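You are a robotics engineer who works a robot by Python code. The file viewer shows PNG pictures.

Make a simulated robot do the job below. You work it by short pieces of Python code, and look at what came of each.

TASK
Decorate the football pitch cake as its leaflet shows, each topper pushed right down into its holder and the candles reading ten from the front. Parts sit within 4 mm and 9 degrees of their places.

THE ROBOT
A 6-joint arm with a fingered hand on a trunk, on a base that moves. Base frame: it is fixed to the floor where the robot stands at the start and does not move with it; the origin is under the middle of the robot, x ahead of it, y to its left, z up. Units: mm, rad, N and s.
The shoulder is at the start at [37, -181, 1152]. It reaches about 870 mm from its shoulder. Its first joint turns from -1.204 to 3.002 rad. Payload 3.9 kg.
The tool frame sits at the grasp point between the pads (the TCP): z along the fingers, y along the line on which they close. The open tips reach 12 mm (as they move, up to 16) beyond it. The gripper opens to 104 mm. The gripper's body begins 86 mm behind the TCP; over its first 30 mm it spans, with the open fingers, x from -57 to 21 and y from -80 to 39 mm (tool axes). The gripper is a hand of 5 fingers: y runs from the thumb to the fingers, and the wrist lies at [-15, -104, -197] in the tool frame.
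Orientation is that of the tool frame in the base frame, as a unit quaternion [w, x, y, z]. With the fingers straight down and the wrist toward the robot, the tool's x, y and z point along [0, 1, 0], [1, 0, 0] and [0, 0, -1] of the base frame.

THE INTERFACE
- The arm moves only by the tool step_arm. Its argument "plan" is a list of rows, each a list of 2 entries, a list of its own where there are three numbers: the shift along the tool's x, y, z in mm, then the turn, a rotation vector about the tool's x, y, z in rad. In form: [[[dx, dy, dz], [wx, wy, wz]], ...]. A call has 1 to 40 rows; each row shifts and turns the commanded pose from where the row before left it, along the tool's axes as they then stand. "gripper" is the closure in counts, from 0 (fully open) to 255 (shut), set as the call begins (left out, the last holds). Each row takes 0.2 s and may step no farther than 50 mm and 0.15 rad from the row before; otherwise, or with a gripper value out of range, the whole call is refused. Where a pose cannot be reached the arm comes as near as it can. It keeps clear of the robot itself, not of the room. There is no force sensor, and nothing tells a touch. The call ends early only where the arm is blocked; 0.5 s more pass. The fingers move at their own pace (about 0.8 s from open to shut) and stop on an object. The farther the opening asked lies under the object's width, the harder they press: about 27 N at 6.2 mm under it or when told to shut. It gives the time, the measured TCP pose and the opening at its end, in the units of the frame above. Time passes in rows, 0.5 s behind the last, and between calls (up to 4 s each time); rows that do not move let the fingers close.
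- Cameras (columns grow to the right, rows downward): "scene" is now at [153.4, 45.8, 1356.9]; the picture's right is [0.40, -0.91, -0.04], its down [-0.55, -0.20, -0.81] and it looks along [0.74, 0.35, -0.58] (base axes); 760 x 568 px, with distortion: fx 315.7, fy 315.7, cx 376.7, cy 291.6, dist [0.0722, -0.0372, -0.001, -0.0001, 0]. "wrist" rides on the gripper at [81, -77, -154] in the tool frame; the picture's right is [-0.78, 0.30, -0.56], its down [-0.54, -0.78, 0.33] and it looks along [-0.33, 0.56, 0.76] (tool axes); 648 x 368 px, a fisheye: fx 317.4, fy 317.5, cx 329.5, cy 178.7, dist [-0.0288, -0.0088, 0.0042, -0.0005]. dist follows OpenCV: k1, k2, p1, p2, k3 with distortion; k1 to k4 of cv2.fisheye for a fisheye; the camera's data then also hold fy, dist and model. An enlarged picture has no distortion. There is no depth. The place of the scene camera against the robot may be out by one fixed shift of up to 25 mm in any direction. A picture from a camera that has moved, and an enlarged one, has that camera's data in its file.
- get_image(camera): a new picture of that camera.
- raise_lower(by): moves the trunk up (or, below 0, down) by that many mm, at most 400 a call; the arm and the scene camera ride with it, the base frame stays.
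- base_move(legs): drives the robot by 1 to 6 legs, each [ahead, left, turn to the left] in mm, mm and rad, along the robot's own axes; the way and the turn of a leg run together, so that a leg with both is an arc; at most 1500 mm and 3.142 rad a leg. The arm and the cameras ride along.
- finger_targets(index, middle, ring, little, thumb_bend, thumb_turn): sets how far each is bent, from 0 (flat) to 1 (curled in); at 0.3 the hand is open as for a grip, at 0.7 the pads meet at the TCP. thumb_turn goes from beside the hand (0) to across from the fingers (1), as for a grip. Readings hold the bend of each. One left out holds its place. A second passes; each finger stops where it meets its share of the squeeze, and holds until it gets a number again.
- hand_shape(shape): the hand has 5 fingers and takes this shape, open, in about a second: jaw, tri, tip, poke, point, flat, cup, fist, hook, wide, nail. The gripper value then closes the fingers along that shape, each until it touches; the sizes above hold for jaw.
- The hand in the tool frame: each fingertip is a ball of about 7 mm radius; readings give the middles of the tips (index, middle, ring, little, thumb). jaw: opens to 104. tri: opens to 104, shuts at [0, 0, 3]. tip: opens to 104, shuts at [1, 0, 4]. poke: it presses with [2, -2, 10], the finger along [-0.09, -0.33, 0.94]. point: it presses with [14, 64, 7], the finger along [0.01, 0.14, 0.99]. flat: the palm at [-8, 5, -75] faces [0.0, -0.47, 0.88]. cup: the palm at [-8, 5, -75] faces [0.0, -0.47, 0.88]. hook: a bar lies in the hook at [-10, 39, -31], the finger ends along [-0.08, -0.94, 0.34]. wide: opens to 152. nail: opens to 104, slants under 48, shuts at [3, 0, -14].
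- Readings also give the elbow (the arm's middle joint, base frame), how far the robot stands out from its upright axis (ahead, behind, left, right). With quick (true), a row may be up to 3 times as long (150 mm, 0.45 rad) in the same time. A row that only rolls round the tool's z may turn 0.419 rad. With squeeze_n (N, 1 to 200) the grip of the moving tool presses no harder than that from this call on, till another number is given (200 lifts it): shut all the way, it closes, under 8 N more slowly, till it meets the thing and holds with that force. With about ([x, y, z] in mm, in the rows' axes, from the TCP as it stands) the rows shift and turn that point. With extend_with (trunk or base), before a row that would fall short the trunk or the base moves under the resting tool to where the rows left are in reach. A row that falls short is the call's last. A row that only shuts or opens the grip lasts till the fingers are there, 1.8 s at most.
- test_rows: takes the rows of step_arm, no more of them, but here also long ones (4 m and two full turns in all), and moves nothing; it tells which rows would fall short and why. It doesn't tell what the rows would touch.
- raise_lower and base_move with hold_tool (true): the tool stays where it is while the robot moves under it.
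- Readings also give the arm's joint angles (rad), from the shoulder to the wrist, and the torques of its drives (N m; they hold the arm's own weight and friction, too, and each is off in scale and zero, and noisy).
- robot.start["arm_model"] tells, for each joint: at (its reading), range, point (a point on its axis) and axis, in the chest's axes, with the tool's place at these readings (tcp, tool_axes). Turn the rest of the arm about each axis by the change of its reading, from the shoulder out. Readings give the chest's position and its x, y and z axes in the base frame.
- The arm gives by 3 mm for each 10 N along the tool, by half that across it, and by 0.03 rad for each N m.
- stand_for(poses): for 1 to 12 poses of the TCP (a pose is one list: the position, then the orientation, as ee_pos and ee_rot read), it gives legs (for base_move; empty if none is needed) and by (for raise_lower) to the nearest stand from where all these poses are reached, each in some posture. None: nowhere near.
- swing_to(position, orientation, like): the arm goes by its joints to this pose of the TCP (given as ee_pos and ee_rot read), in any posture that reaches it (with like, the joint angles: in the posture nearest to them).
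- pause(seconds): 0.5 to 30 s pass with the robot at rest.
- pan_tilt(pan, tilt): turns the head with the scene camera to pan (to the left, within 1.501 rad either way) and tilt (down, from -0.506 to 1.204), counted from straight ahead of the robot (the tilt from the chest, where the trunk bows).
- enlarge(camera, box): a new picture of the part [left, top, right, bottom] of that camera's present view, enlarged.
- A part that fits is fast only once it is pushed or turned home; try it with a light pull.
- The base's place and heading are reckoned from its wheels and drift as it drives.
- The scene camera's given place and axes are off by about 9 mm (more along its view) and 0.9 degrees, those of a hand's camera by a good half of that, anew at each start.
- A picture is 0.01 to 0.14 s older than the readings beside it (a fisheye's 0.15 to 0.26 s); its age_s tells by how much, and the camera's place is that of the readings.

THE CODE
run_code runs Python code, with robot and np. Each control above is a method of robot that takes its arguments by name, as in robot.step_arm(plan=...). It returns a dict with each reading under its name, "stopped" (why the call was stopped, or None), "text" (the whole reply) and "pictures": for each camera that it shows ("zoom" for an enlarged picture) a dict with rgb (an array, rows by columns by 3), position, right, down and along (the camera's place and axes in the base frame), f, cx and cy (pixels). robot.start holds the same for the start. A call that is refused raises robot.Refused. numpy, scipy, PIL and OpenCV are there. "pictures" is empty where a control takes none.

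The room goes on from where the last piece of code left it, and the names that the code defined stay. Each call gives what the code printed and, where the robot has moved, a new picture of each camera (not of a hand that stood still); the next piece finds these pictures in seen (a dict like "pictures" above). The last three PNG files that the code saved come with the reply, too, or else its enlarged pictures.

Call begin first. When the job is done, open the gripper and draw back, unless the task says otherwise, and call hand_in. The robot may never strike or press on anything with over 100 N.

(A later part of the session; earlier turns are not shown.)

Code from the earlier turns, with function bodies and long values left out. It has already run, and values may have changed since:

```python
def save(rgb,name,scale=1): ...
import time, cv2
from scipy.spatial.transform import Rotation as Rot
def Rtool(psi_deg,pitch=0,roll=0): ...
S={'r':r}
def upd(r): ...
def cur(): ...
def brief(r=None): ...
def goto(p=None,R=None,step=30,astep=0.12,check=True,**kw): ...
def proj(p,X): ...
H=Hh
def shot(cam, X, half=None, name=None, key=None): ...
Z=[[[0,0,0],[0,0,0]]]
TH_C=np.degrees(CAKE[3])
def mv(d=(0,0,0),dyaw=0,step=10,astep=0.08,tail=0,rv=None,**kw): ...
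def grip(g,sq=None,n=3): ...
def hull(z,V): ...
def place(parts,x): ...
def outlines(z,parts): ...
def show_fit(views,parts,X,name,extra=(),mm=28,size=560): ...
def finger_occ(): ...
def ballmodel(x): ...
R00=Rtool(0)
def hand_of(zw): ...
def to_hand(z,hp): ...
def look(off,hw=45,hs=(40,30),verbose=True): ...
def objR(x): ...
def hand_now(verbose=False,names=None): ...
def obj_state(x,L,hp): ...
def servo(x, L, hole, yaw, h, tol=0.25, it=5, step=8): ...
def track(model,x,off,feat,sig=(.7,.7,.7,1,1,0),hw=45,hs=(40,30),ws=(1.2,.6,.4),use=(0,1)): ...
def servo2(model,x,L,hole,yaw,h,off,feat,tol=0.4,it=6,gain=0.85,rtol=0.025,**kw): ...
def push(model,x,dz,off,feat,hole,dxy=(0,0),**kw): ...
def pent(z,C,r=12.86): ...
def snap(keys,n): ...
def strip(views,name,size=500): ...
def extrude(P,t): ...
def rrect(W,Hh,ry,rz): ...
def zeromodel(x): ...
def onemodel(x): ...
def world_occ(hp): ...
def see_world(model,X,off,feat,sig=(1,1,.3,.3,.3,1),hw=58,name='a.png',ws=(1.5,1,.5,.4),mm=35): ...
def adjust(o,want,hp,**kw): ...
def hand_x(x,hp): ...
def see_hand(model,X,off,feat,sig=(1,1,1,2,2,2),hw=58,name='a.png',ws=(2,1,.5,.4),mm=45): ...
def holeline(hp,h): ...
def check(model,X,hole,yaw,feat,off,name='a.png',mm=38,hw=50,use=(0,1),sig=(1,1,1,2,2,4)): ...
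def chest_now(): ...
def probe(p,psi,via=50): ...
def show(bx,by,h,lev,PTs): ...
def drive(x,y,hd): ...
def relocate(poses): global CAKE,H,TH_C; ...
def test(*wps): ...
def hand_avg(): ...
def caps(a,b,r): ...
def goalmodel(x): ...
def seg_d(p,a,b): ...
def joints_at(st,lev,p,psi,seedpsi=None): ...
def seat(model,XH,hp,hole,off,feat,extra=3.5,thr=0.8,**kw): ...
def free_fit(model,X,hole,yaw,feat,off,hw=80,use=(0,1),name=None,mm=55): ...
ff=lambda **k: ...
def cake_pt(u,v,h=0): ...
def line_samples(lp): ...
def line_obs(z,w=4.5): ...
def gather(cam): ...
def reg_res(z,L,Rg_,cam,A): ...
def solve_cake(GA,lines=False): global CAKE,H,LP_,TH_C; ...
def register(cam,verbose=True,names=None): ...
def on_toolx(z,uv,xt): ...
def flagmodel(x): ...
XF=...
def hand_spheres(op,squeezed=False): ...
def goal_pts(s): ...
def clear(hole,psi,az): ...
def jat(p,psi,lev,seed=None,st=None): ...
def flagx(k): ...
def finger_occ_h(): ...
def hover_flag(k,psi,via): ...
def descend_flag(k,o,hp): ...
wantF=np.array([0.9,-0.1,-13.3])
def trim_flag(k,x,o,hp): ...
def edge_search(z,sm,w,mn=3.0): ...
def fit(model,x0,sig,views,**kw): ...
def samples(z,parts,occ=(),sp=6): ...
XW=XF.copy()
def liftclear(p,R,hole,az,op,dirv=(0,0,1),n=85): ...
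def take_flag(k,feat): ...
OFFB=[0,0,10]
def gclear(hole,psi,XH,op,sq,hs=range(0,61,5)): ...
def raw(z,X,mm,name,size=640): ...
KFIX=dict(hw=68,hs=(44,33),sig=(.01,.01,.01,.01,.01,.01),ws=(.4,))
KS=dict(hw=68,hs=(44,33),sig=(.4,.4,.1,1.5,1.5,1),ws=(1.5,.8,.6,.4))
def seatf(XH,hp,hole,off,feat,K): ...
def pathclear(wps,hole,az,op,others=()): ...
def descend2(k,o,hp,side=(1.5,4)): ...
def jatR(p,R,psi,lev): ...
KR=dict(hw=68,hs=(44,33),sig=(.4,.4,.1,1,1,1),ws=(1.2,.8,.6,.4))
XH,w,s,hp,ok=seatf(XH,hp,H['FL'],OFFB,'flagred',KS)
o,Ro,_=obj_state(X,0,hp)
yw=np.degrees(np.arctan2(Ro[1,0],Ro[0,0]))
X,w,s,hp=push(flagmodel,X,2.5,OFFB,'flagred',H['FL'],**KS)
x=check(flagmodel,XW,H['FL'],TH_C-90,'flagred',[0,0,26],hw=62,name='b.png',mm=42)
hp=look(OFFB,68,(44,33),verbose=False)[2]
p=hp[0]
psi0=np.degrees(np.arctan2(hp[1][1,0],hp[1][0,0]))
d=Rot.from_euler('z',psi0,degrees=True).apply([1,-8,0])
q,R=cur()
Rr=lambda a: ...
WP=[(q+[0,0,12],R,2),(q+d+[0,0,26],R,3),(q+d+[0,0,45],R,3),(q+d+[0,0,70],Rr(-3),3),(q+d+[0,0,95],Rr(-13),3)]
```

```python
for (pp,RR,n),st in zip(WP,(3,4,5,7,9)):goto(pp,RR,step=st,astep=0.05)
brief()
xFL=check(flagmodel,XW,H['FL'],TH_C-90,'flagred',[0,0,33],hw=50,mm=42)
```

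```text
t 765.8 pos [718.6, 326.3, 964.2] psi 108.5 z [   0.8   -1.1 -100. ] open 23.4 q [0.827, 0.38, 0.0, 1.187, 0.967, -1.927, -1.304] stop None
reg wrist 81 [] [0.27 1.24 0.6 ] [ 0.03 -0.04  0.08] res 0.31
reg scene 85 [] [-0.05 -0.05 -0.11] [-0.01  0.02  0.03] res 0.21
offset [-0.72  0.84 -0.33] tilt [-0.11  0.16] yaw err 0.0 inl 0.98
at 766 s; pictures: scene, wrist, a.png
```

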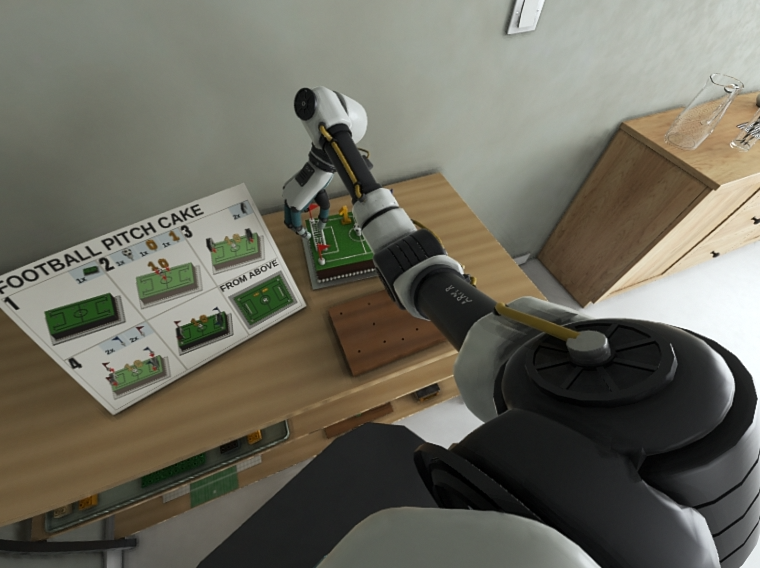

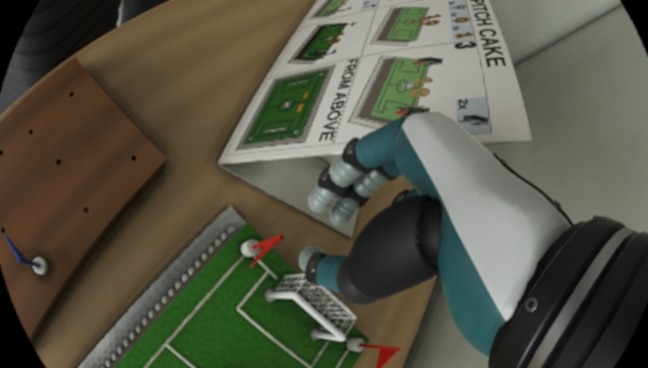

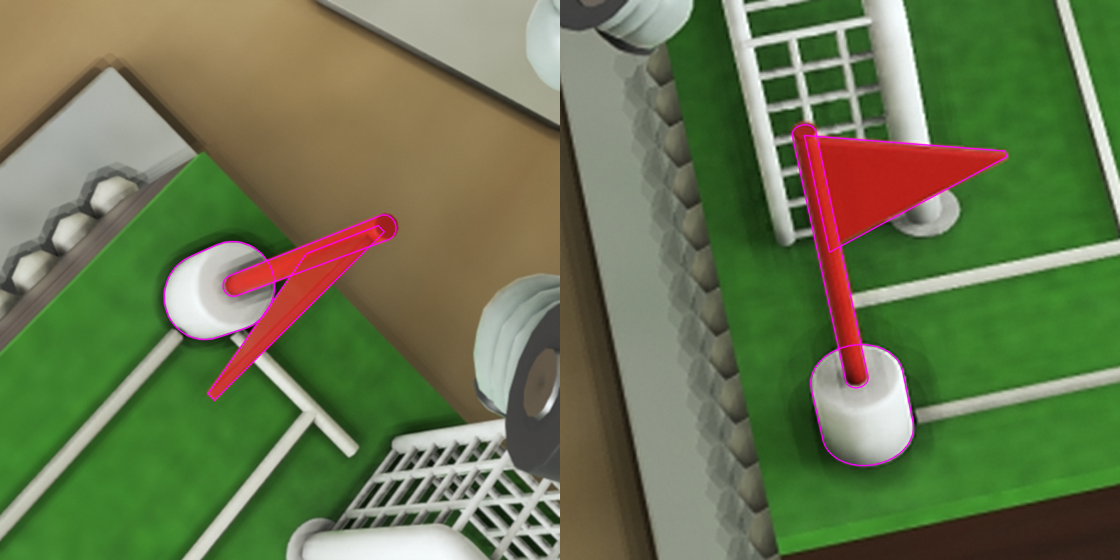

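```python
goto([715,240,966],Rtool(70),step=18,astep=0.1);brief()
r=upd(robot.raise_lower(by=60,hold_tool=True));brief()
grip(195)
X=flagx('f3');Rg=Rtool(46);pg=X[:3]-Rg@R00.T@wantF
test(([655,195,945],50,8),(pg+[0,0,90],46,8),(pg,46,6))
x,hp,o=hover_flag('f3',46,[([655,195,945],50)])
```

```text
t 768.7 pos [718.2, 240.3, 965.8] psi 69.9 z [   0.    0. -100.] open 23.4 q [0.456, 0.702, 0.0, 1.618, 1.119, -1.534, -0.623] stop None
t 770.4 pos [717.9, 239.9, 964.2] psi 69.9 z [  -0.    -0.2 -100. ] open 23.4 q [0.405, 0.63, 0.0, 1.508, 1.056, -1.449, -0.735] stop None
grip 25.1 [[9.2, 18.7, 4.1], [-8.8, 19.3, 4.6], [-25.2, -7.5, -55.2], [-36.6, -9.4, -62.6], [0.3, -19.9, 3.3]] None
every row is in reach
t 775.7 pos [592.1, 166.6, 908.7] psi 46.1 z [  -0.1   -0.2 -100. ] open 25.1 q [-0.447, 1.052, 0.0, 2.014, 0.869, -0.728, 0.087] stop None
world [595.9  165.99 824.69   0.04   0.41 188.77] inl 1.00 in hand [  0.63  -2.63 -84.55] yaw 142.7 tilt [ 0.25 -0.39]
at 776 s; pictures: scene, wrist, a.png
```

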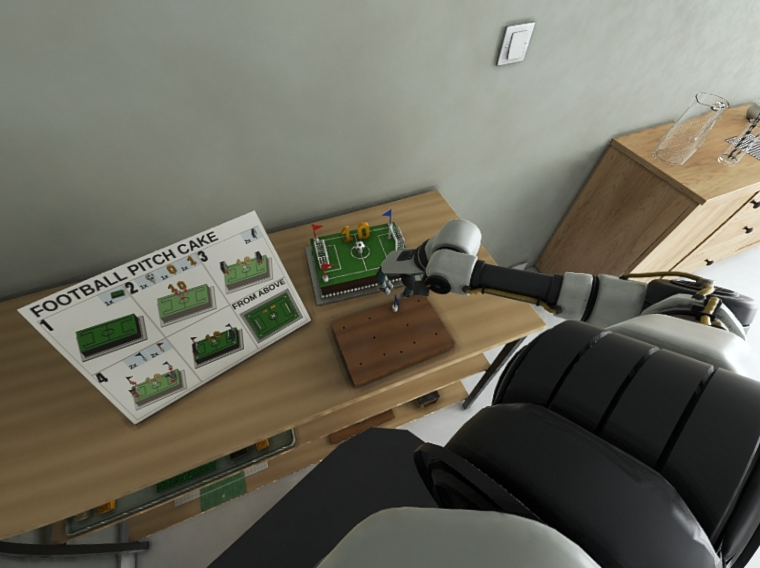

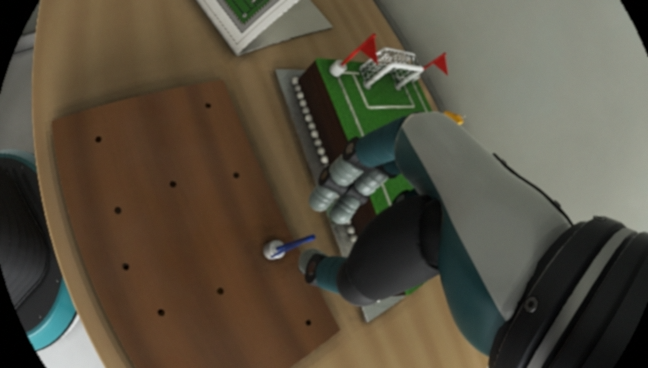

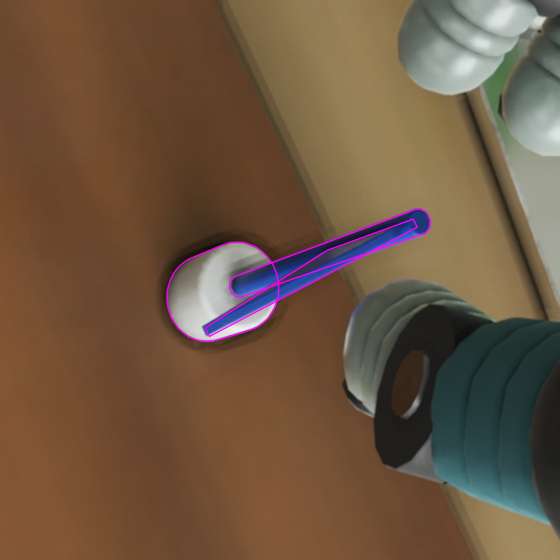

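```python
x,hp,o=descend2('f3',o,hp)
x,hp,o=trim_flag('f3',x,o,hp);print(o)
```

```text
world [594.35 166.6  824.39   0.07   0.23 188.69] inl 1.00 in hand [  2.25   4.32 -74.38] yaw 142.7 tilt [ 0.16 -0.1 ]
world [593.3  165.04 824.55   0.21   0.17 183.08] inl 0.99 in hand [  2.02   3.44 -27.29] yaw 137.2 tilt [ 0.02 -0.12]
world [594.82 166.73 824.88   0.12   0.61 188.38] inl 0.97 in hand [  1.19  -1.47 -21.21] yaw 142.4 tilt [ 0.5 -0.4]
world [593.48 165.41 824.49  -0.04   0.53 188.43] inl 0.99 in hand [  1.09   1.59 -12.43] yaw 142.4 tilt [ 0.44 -0.36]
ee [595.0, 162.8, 836.9] cam tcp [593.87 163.51 836.92]
world [595.45 165.62 824.75   0.07   0.54 184.78] inl 0.95 in hand [  0.43   0.57 -13.13] yaw 138.8 tilt [ 0.48 -0.38]
[  0.43   0.57 -13.13]
at 785 s; pictures: scene, wrist, a.png, b.png
```

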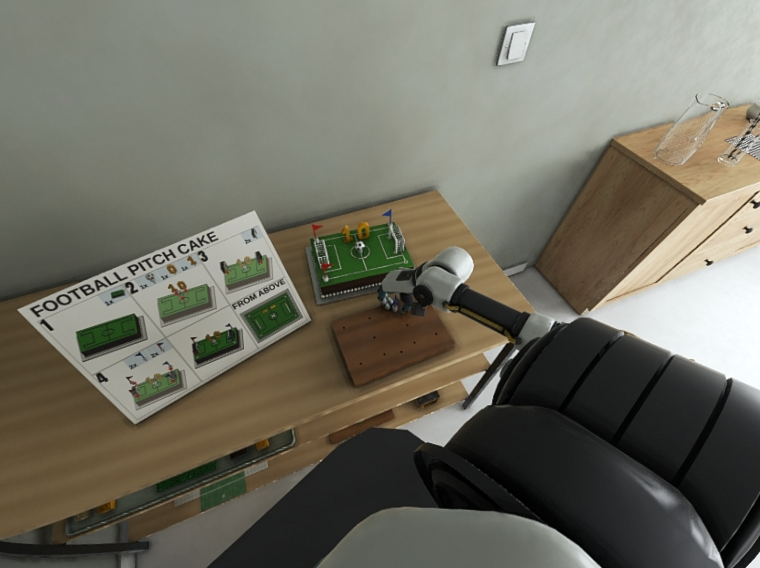

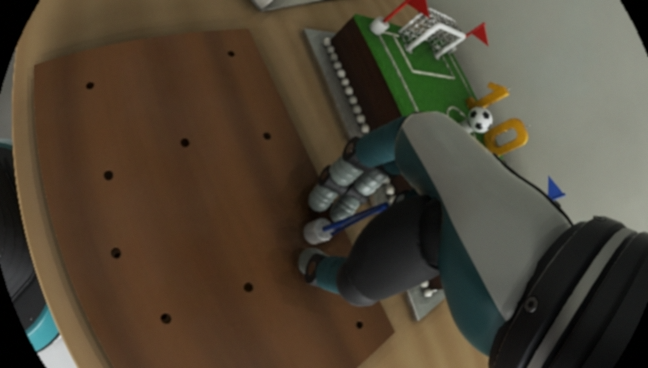

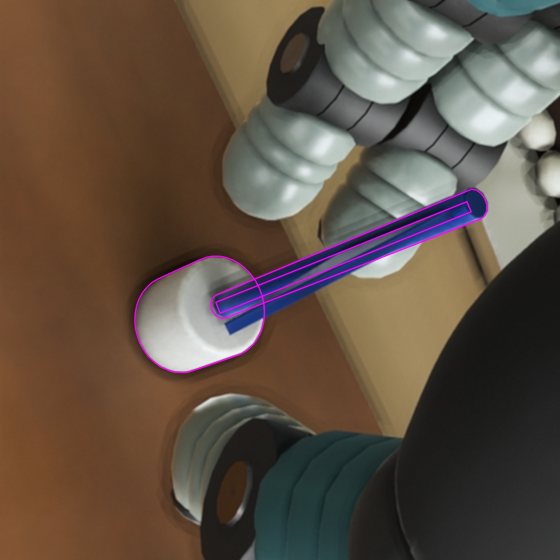

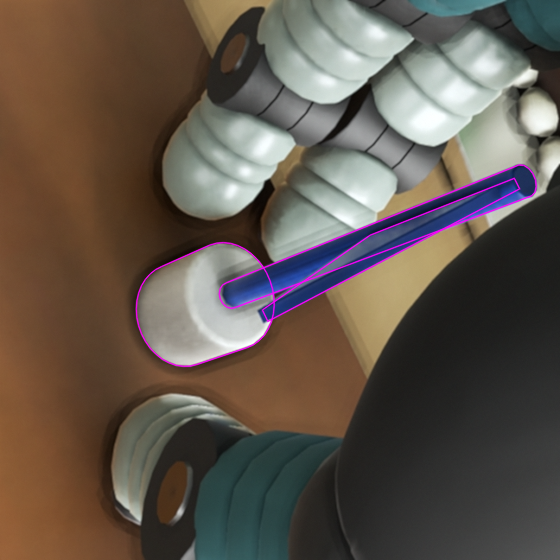

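```python
def multifit(views,XH,feat,sig=(1,1,.15,2,2,2),tilts=((0,0),(2,0),(-2,0),(0,2.5),(0,-2.5),(2,-2.5),(-2,2.5)),ws=(1.2,.8,.5,.4)):
    res=[];sg=np.zeros(15);sg[:6]=sig
    for z in views:z['feat']=feat
    for tx,ty in tilts:
        X=XH.copy();X[3:5]+=[tx,ty]
        x=fit(flagmodel,X,sg,views,occ=finger_occ_h(),ws=ws,verbose=False);n=(1/S['sd'][0])
        print(x[:6],'%.2f'%S['inl'],'%.0f'%n);res.append((S['inl'],x))
    return max(res,key=lambda t:t[0])[1]
zh=o[2]
grip(255,7,n=6)
p,R=cur();a=shot('wrist',p+R@R00.T@np.array([0,0,8.]),66)
mv([0,0,24],step=3,tail=1);upd(robot.pause(seconds=0.5))
p,R=cur();z=shot('wrist',p+R@R00.T@np.array([0,0,8.]),66);z=to_hand(z,hand_of(z))
XH=XF.copy();XH[:6]=[0.5,-0.4,zh,0,0,142.5];XH[14]=17
XH=multifit([z],XH,'flagblue')
show_fit([z],flagmodel(XH),[0,0,8],'b.png',mm=45,size=760)
```

```text
grip 7.8 [[7.6, 8.9, 4.1], [-8.0, 7.6, 4.5], [-24.8, -7.3, -63.0], [-36.5, -6.6, -68.9], [-0.6, -12.8, 2.3]] None
[ -0.72   0.68 -13.12  -2.4   -2.07 142.47] 0.89 11
[ -0.74   0.69 -13.13  -2.59  -2.3  142.4 ] 0.83 11
[ -0.09   0.43 -13.14  -1.76   0.08 141.17] 0.94 11
[ -0.1    0.43 -13.14  -1.74   0.1  141.  ] 0.95 11
[ -0.74   0.69 -13.13  -2.61  -2.35 142.4 ] 0.84 11
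[ -0.74   0.69 -13.13  -2.59  -2.32 142.38] 0.82 11
[ -0.48   0.71 -13.22  -3.17  -1.4  141.16] 0.96 12
at 790 s; pictures: scene, wrist, b.png
```

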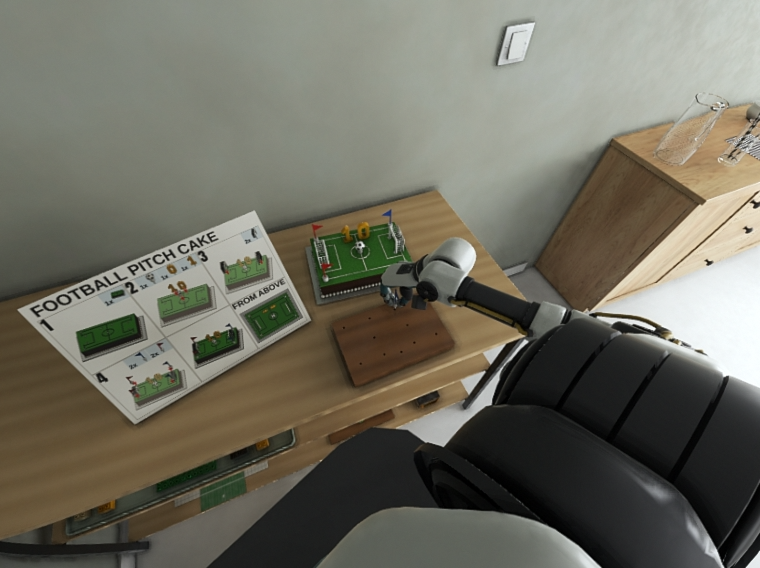

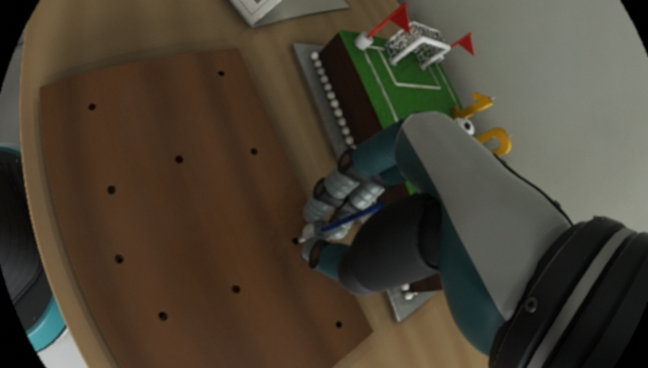

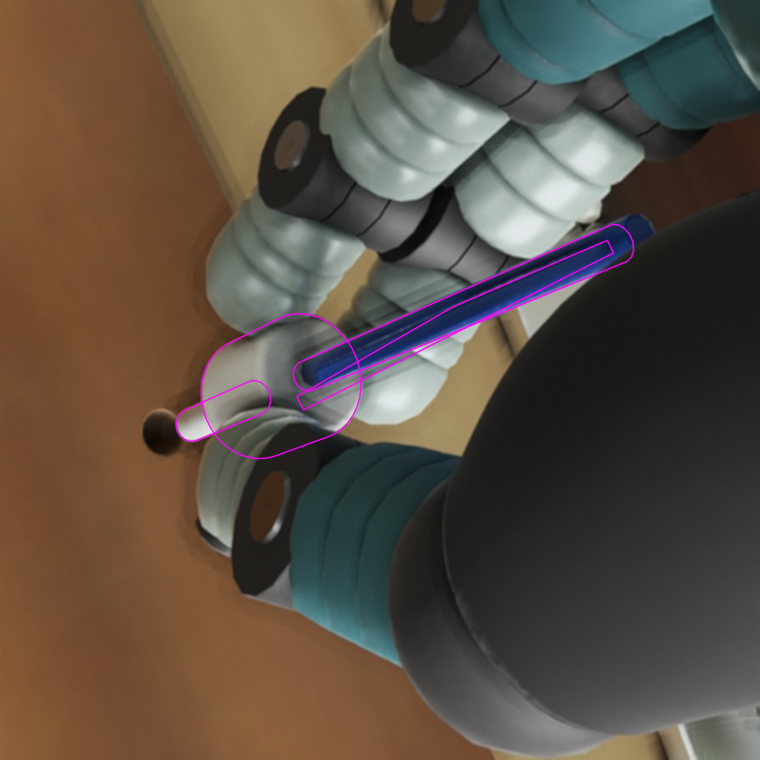

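```python
p=cur()[0];XH[:6]=[0,0.4,-13.14,-1.5,0.4,137]
WP=[(p+[0,0,30],46,3),(p+[35,10,70],50,4),([690,195,945],60,5),([740,200,950],75,5),([740,200,932],75,2)];test(*WP)
if 'every row' in robot.test_rows(plan=Z)['text']:
    for (pp,ps,n),st in zip(WP,(10,14,16,16,8)):goto(pp,Rtool(ps),step=st,astep=0.07)
brief()
w,s,hp=look(OFFB,68,(44,33))
XH=multifit([w,s],XH,'flagblue',sig=(1,1,.3,2,2,3),ws=(1.5,.8,.5,.4))
show_fit([w,s],flagmodel(XH),[0,0,10],'a.png',mm=48)
```

```text
every row is in reach
t 796.7 pos [742.0, 198.2, 931.7] psi 74.9 z [   0.     0.2 -100. ] open 8.3 q [0.506, 0.648, 0.0, 1.206, 1.126, -1.443, -1.04] stop None
reg wrist 118 [] [-0.29  0.46 -0.58] [-0.02  0.02  0.08] res 0.21
reg scene 142 ['FR'] [-0.3  -0.02 -0.04] [-0.02  0.02  0.04] res 0.21
[ -0.34   0.44 -13.6    0.39   0.45 140.75] 0.93 23
[ -0.36   0.47 -13.53   0.42   0.48 140.73] 0.91 23
[ -0.41   0.58 -12.95  -2.91   0.32 142.06] 0.81 23
[ -0.41   1.12 -12.71  -2.39   0.31 139.5 ] 0.74 22
[ -0.36   0.46 -13.56   0.42   0.48 140.74] 0.92 23
[ -0.39   0.53 -13.34   0.49   0.52 140.69] 0.89 23
[ -0.36   1.04 -12.87  -2.29   0.42 128.74] 0.95 24
at 797 s; pictures: scene, wrist, a.png
```

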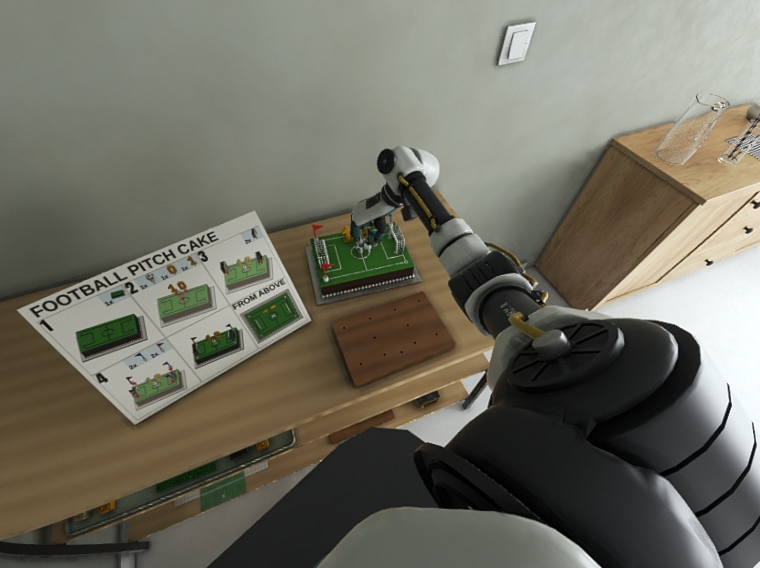

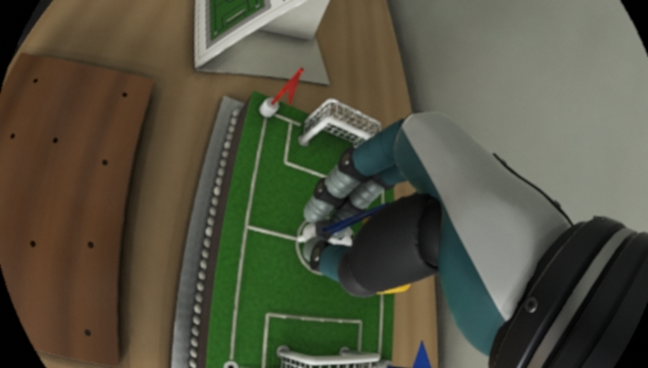

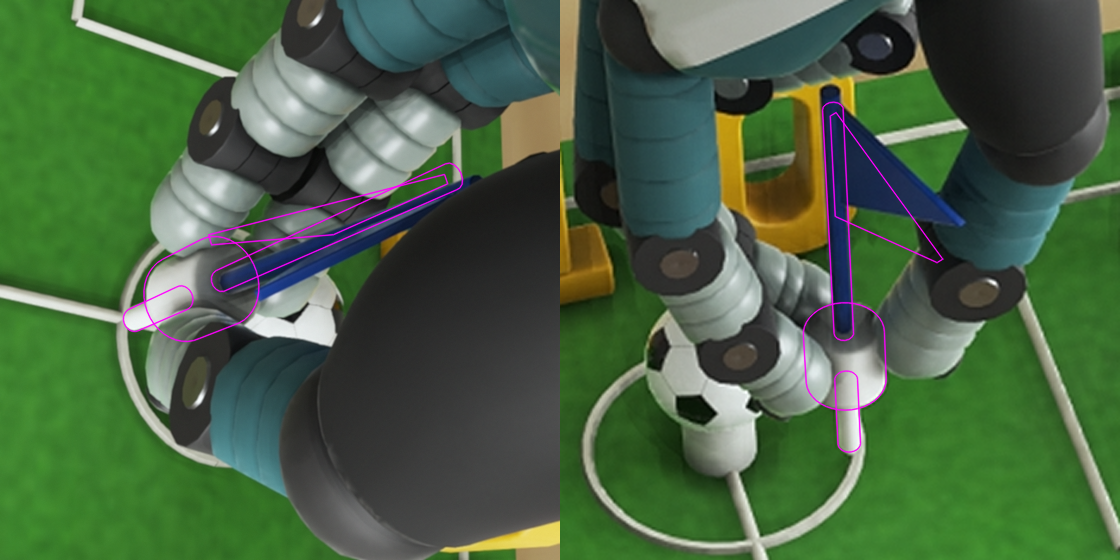

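```python
XH[:6]=[-0.34,0.44,-13.6,0.39,0.45,140.75]
sg=np.zeros(15);sg[:6]=(.7,.7,.3,1.5,1.5,2)
XH=fit(flagmodel,XH,sg,[w,s],occ=finger_occ_h(),ws=(1,.6,.4),verbose=False);print(XH[:6],S['inl'])
show_fit([w,s],flagmodel(XH),[0,0,10],'a.png',mm=48)
psiP=TH_C+90-XH[5]-2;print(psiP)
Rh=Rot.from_euler('z',psiP+XH[5],degrees=True).as_matrix()@objR(XH).T;RP=Rh@R00;pP=H['FR']-Rh@XH[:3]
for lev in(190,130,100):print(lev,[jatR(pP+[0,0,h],RP,psiP,lev) for h in(-4,45,95)])
print(gclear(H['FR'],psiP,XH,0,True),gclear(H['FR'],psiP,XH,4,False))
test(([740,200,955],75,3),([735,170,958],20,8),([720,130,958],-30,8),(pP+[0,0,85],RP,5),(pP+[0,0,-4],RP,6))
```

```text
[ -0.33   0.43 -13.62   0.39   0.45 140.76] 0.926829268292683
-51.335784455425596
190 ['[ 0.24  0.41  1.29 -0.24 -1.37  1.33] e0 s97', '[ 0.24  0.45  1.44 -0.19 -1.51  1.28] e0 s94', '[ 0.26  0.5   1.56 -0.14 -1.65  1.25] e0 s86']
130 ['[ 0.24  0.47  1.49 -0.17 -1.55  1.28] e0 s91', '[ 0.27  0.52  1.6  -0.12 -1.69  1.25] e0 s82', '[ 0.33  0.57  1.68 -0.08 -1.81  1.21] e0 s73']
100 ['[ 0.26  0.51  1.57 -0.13 -1.64  1.26] e0 s85', '[ 0.3   0.56  1.67 -0.09 -1.77  1.23] e0 s76', '[ 0.37  0.6   1.73 -0.05 -1.89  1.19] e0 s67']
[ 8.61  9.32 10.15 11.09 12.12 13.18 14.44 16.54 18.87 21.34 23.93 26.65 29.8 ] [ 8.62  8.99  9.48 10.11 10.85 11.71 13.05 14.98 17.09 19.39 21.83 24.69 28.  ]
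every row is in reach
at 797 s; pictures: scene, wrist, a.png
```

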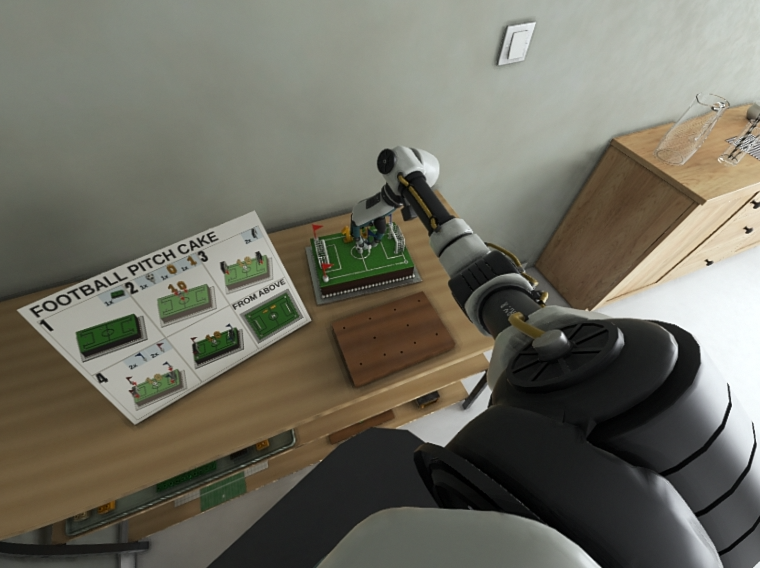

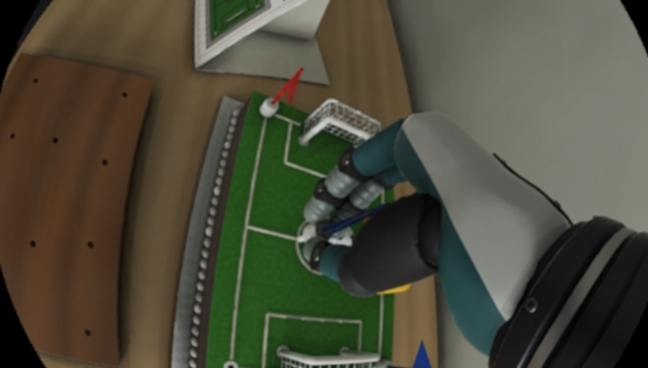

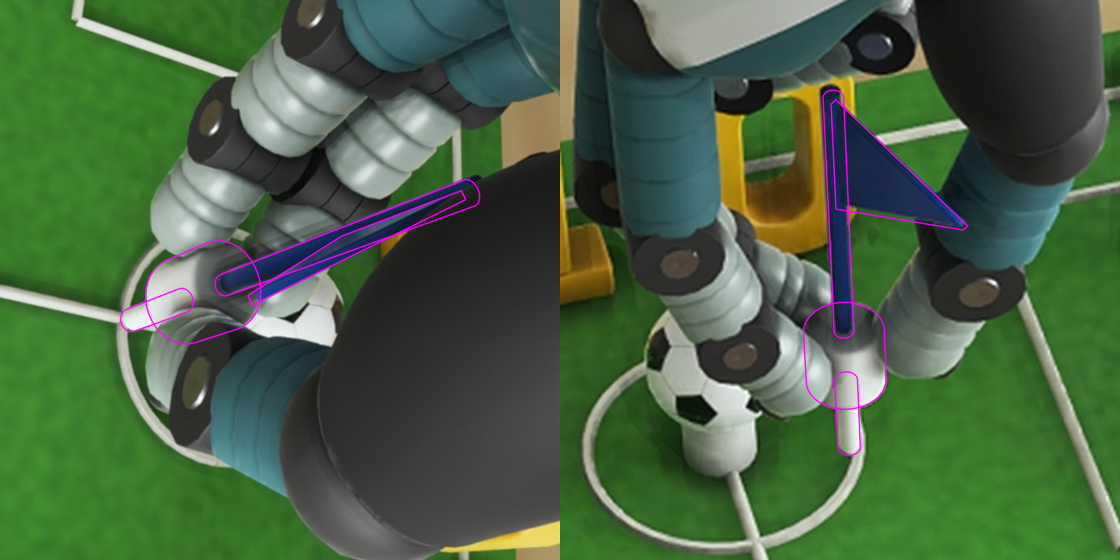

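```python
goto([740,200,958],Rtool(75),step=9);goto([735,170,960],Rtool(20),step=14,astep=0.08);goto([720,130,960],Rtool(-30),step=14,astep=0.08);goto(pP+[0,0,85],RP,step=12,astep=0.07);goto(pP+[0,0,40],RP,step=7);brief()
XH[2]=-13.25
X1,w,s,hp=track(flagmodel,XH,OFFB,'flagblue',**KR);o,Ro,tip=obj_state(X1,17.6,hp);print(X1[:6],'tip',tip-H['FR'],'axis',Ro[:2,2]*57.3,S['inl'])
show_fit([w,s],flagmodel(X1),[0,0,0],'a.png',mm=48,extra=[holeline(hp,H['FR'])])
```

```text
t 809.1 pos [718.2, 99.2, 910.6] psi -51.5 z [   0.5   -0.7 -100. ] open 6.3 q [0.25, 0.45, 0.0, 1.431, -0.197, -1.513, 1.288] stop None
[ -1.17   0.37 -13.24   0.02  -0.08 140.75] tip [ 0.16 -1.39 24.  ] axis [-0.31  0.62] 0.8703703703703703
at 810 s; pictures: scene, wrist, a.png
```

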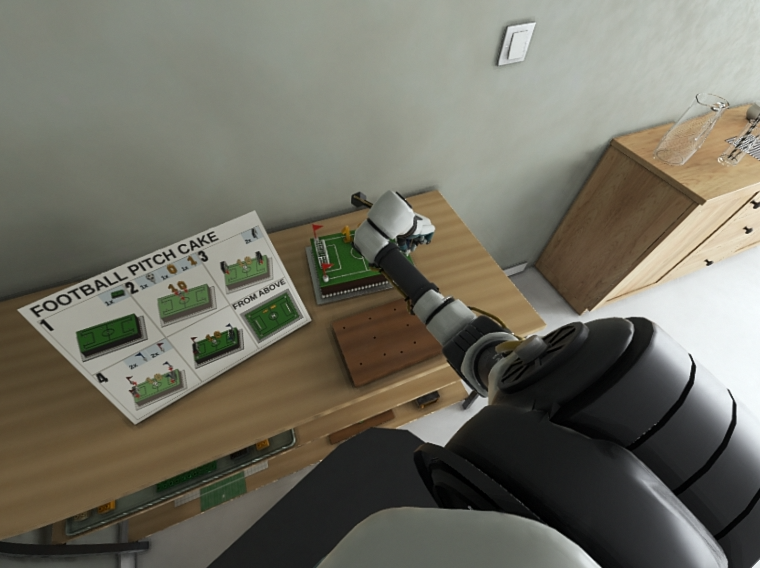

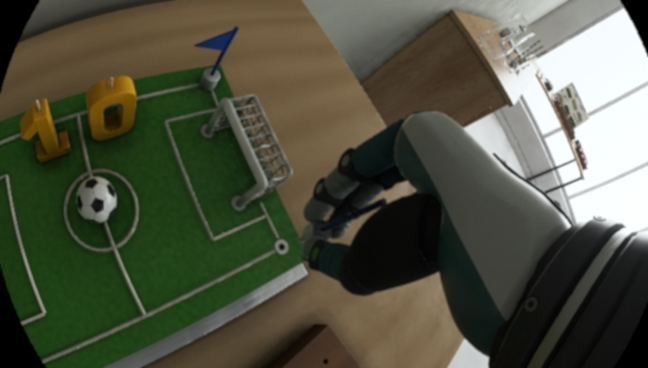

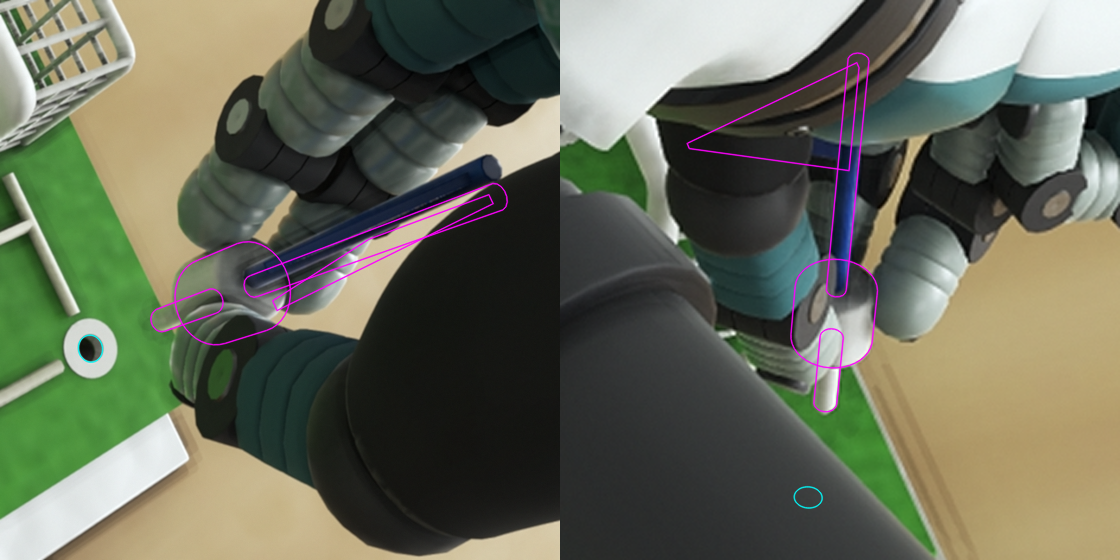

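```python
sg=np.zeros(15);sg[:6]=(.7,.7,.15,2,2,1);out=[]
for tx,ty in((-1,3),(-2,2),(0,3),(-2,3.5),(-3,1.5)):
    X=XH.copy();X[:6]=[-0.3,0.6,-13.25,tx,ty,139]
    x=fit(flagmodel,X,sg,[w,s],occ=finger_occ_h(),ws=(1,.6,.4),verbose=False);print(x[:6],S['inl']);out.append(x)
show_fit([w,s],flagmodel(out[0]),[0,0,5],'a.png',mm=48,extra=[holeline(hp,H['FR'])])
show_fit([w,s],flagmodel(out[0]),[0,0,-20],'b.png',mm=22,extra=[holeline(hp,H['FR'])])
```

```text
[  0.78  -0.41 -13.21   3.1    7.25 139.89] 0.90625
[ -0.57   0.72 -13.28  -1.27   2.08 138.76] 0.898989898989899
[  0.78  -0.41 -13.21   3.12   7.25 139.81] 0.9147286821705426
[ -0.24   0.95 -13.28  -1.87   2.95 138.96] 0.8305084745762712
[ -1.29   0.65 -13.32  -2.91   1.6  139.59] 0.8558558558558559
at 810 s; pictures: a.png, b.png
```

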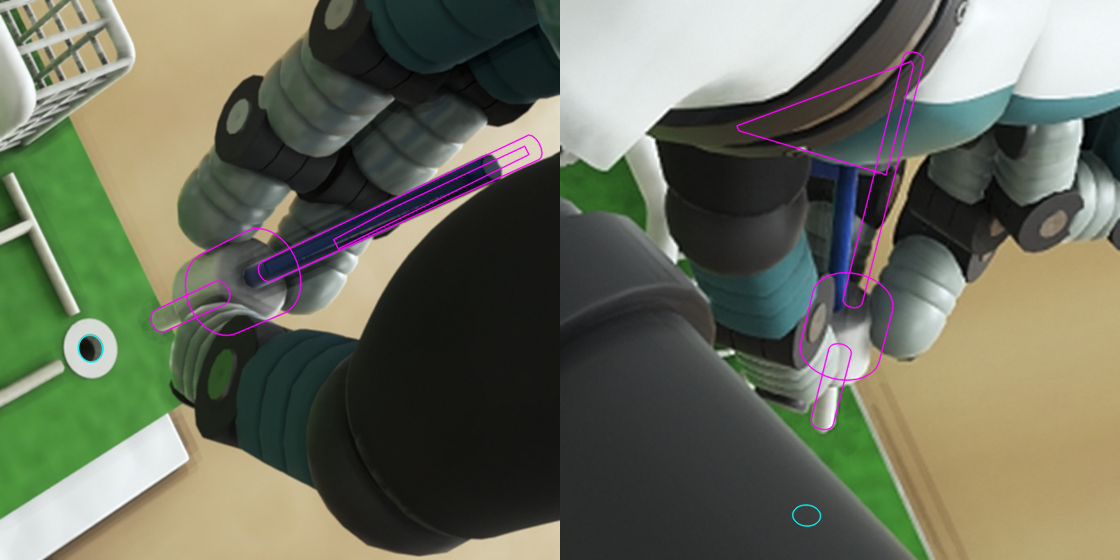

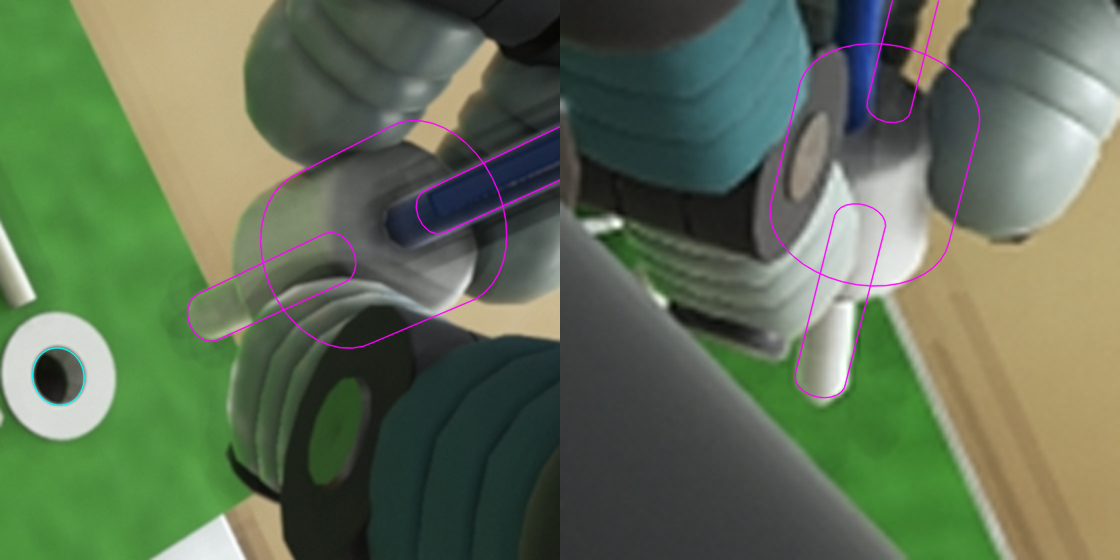

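```python
save(cv2.resize(w['rgb'],None,fx=1.5,fy=1.5,interpolation=cv2.INTER_CUBIC),'a.png');save(cv2.resize(s['rgb'],None,fx=1.5,fy=1.5,interpolation=cv2.INTER_CUBIC),'b.png');print(w['rgb'].shape,s['rgb'].shape)
def axpts(x,hs):return x[:3]+np.outer(hs,objR(x)[:,2])
for x in out[1:]:print(x[:6],(proj(w,axpts(x,[66,12,-17]))*1.5).round().ravel(),(proj(s,axpts(x,[40,12,-17]))*1.5).round().ravel())
```

```text
(648, 648, 3) (568, 760, 3)
[ -0.57   0.72 -13.28  -1.27   2.08 138.76] [851. 292. 436. 483. 279. 555.] [579. 360. 569. 462. 560. 562.]
[  0.78  -0.41 -13.21   3.12   7.25 139.81] [925. 255. 462. 470. 278. 556.] [611. 356. 584. 460. 559. 562.]
[ -0.24   0.95 -13.28  -1.87   2.95 138.96] [845. 270. 435. 476. 279. 554.] [579. 356. 569. 460. 560. 562.]
[ -1.29   0.65 -13.32  -2.91   1.6  139.59] [828. 294. 431. 490. 281. 563.] [572. 361. 566. 464. 561. 565.]
at 810 s; pictures: a.png, b.png
```

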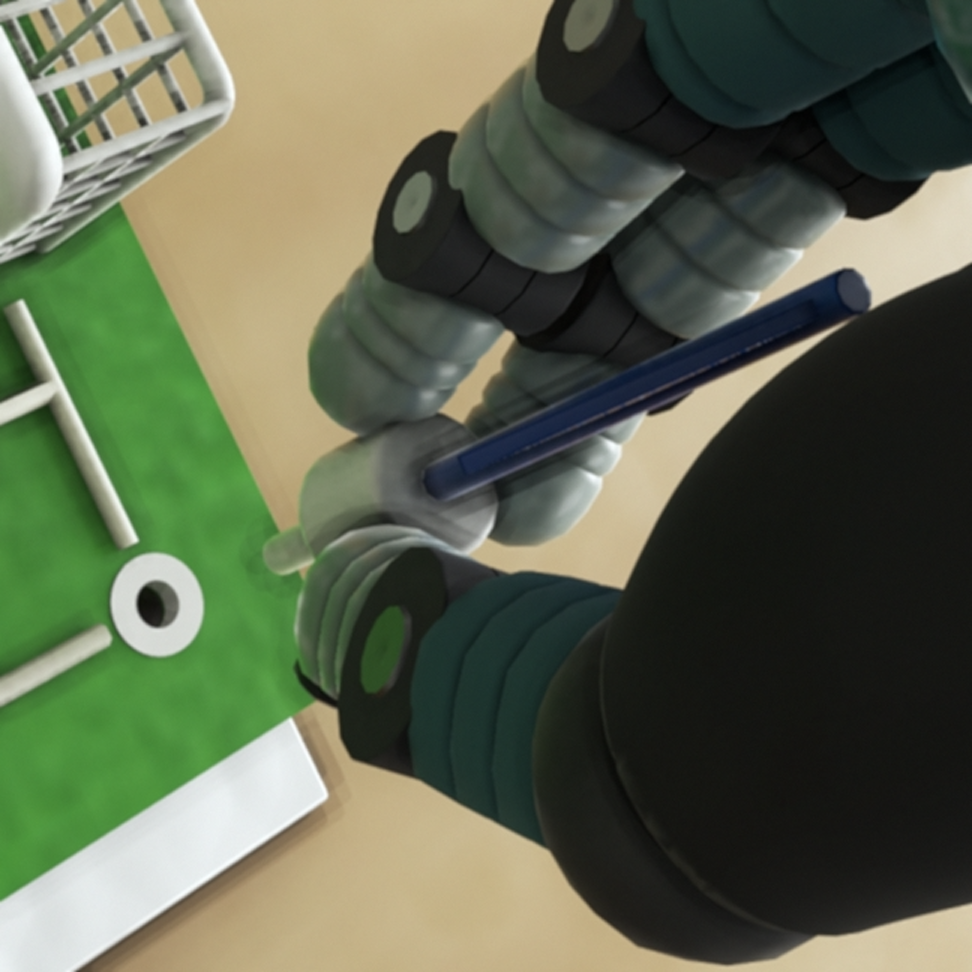

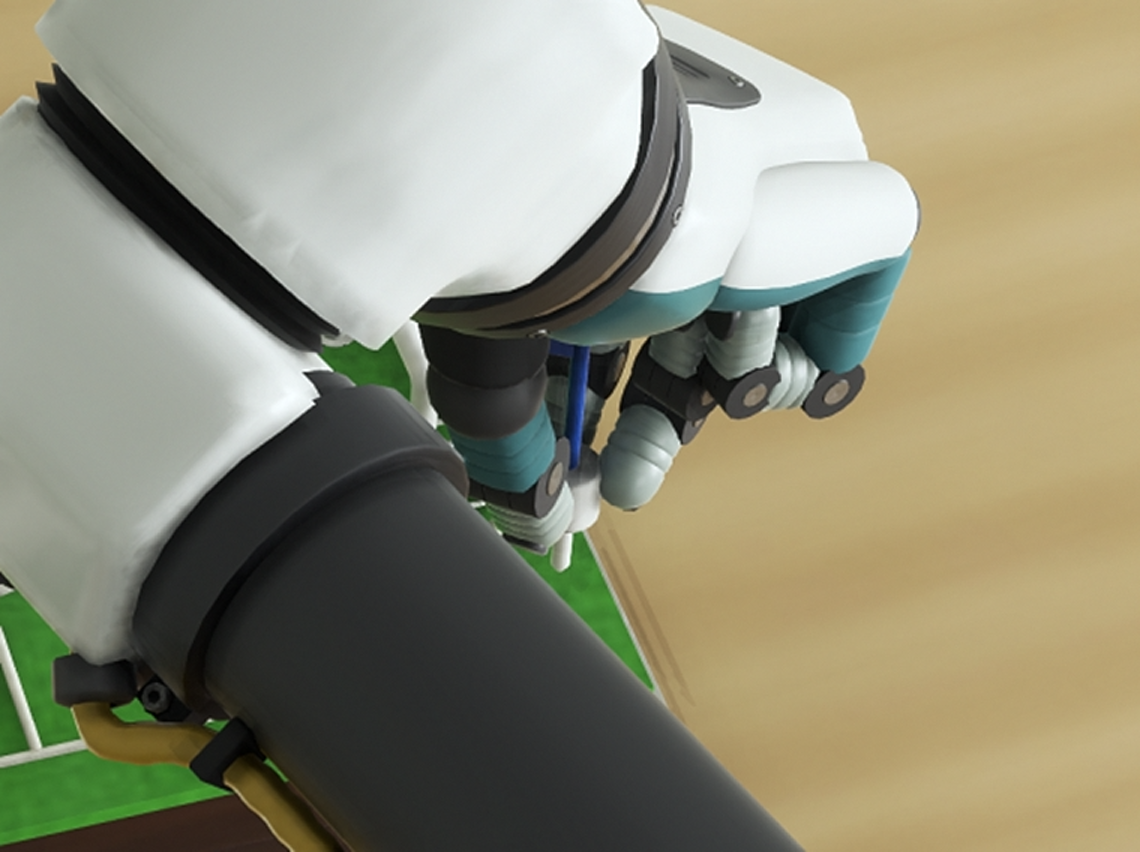

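```python
XH=out[1].copy()
for yw in(134,136,138,140,142):
    X=XH.copy();X[5]=yw;t=X[:3]+objR(X)@np.array([XF[13],0,XF[12]]);print(yw,(proj(w,t[None])*1.5).round())
show_fit([w,s],flagmodel(XH),[0,0,5],'a.png',mm=48,extra=[holeline(hp,H['FR'])])
```

```text
134 [[453. 436.]]
136 [[458. 450.]]
138 [[464. 464.]]
140 [[470. 478.]]
142 [[477. 491.]]
at 810 s; pictures: a.png
```

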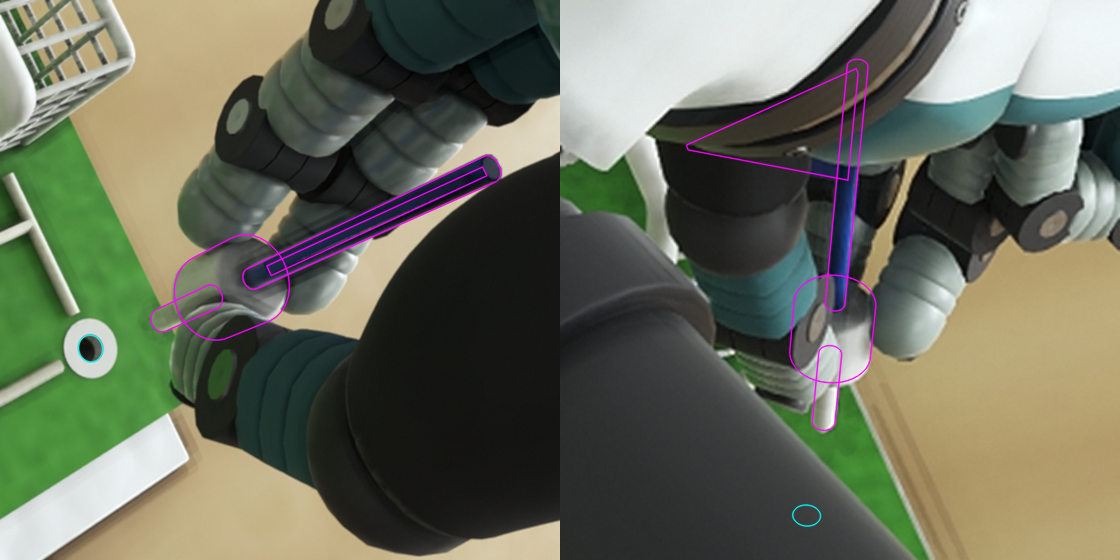

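```python
XH[5]=138.4;XH[14]=17
ok,XH,w,s,hp=servo2(flagmodel,XH,17.6,H['FR'],TH_C+87.5,7,OFFB,'flagblue',tol=1.2,it=2,rtol=0.09,**KFIX)
show_fit([w,s],flagmodel(XH),[0,0,5],'a.png',mm=48,extra=[holeline(hp,H['FR'])])
ok,XH,w,s,hp=servo2(flagmodel,XH,17.6,H['FR'],TH_C+87.5,2.2,OFFB,'flagblue',tol=0.5,it=8,gain=0.6,rtol=0.09,**KFIX);print(ok)
show_fit([w,s],flagmodel(XH),[0,0,5],'b.png',mm=48,extra=[holeline(hp,H['FR'])])
show_fit([w,s],flagmodel(XH),[0,0,-22],'c.png',mm=20,extra=[holeline(hp,H['FR'])])
```

```text
tip err [ -0.15   1.43 -17.12] rot err [-0.23 -2.05  1.96] x [ -0.57   0.72 -13.28  -1.28   2.09 138.4 ]
 tip err [ 1.11 -0.61  0.83] rot err [-0.27 -2.02  1.95] x [ -0.57   0.73 -13.28  -1.28   2.09 138.4 ]
 tip err [-0.74 -0.25 -0.16] rot err [-0.25 -2.02  1.97] x [ -0.57   0.73 -13.28  -1.29   2.09 138.4 ]
 tip err [-0.71 -0.16 -4.94] rot err [-0.24 -2.03  1.98] x [ -0.57   0.74 -13.28  -1.29   2.1  138.4 ]
 tip err [ 0.36 -0.02  0.29] rot err [-0.29 -1.98  1.94] x [ -0.57   0.74 -13.28  -1.29   2.1  138.4 ]
True
at 814 s; pictures: scene, wrist, a.png, b.png, c.png
```

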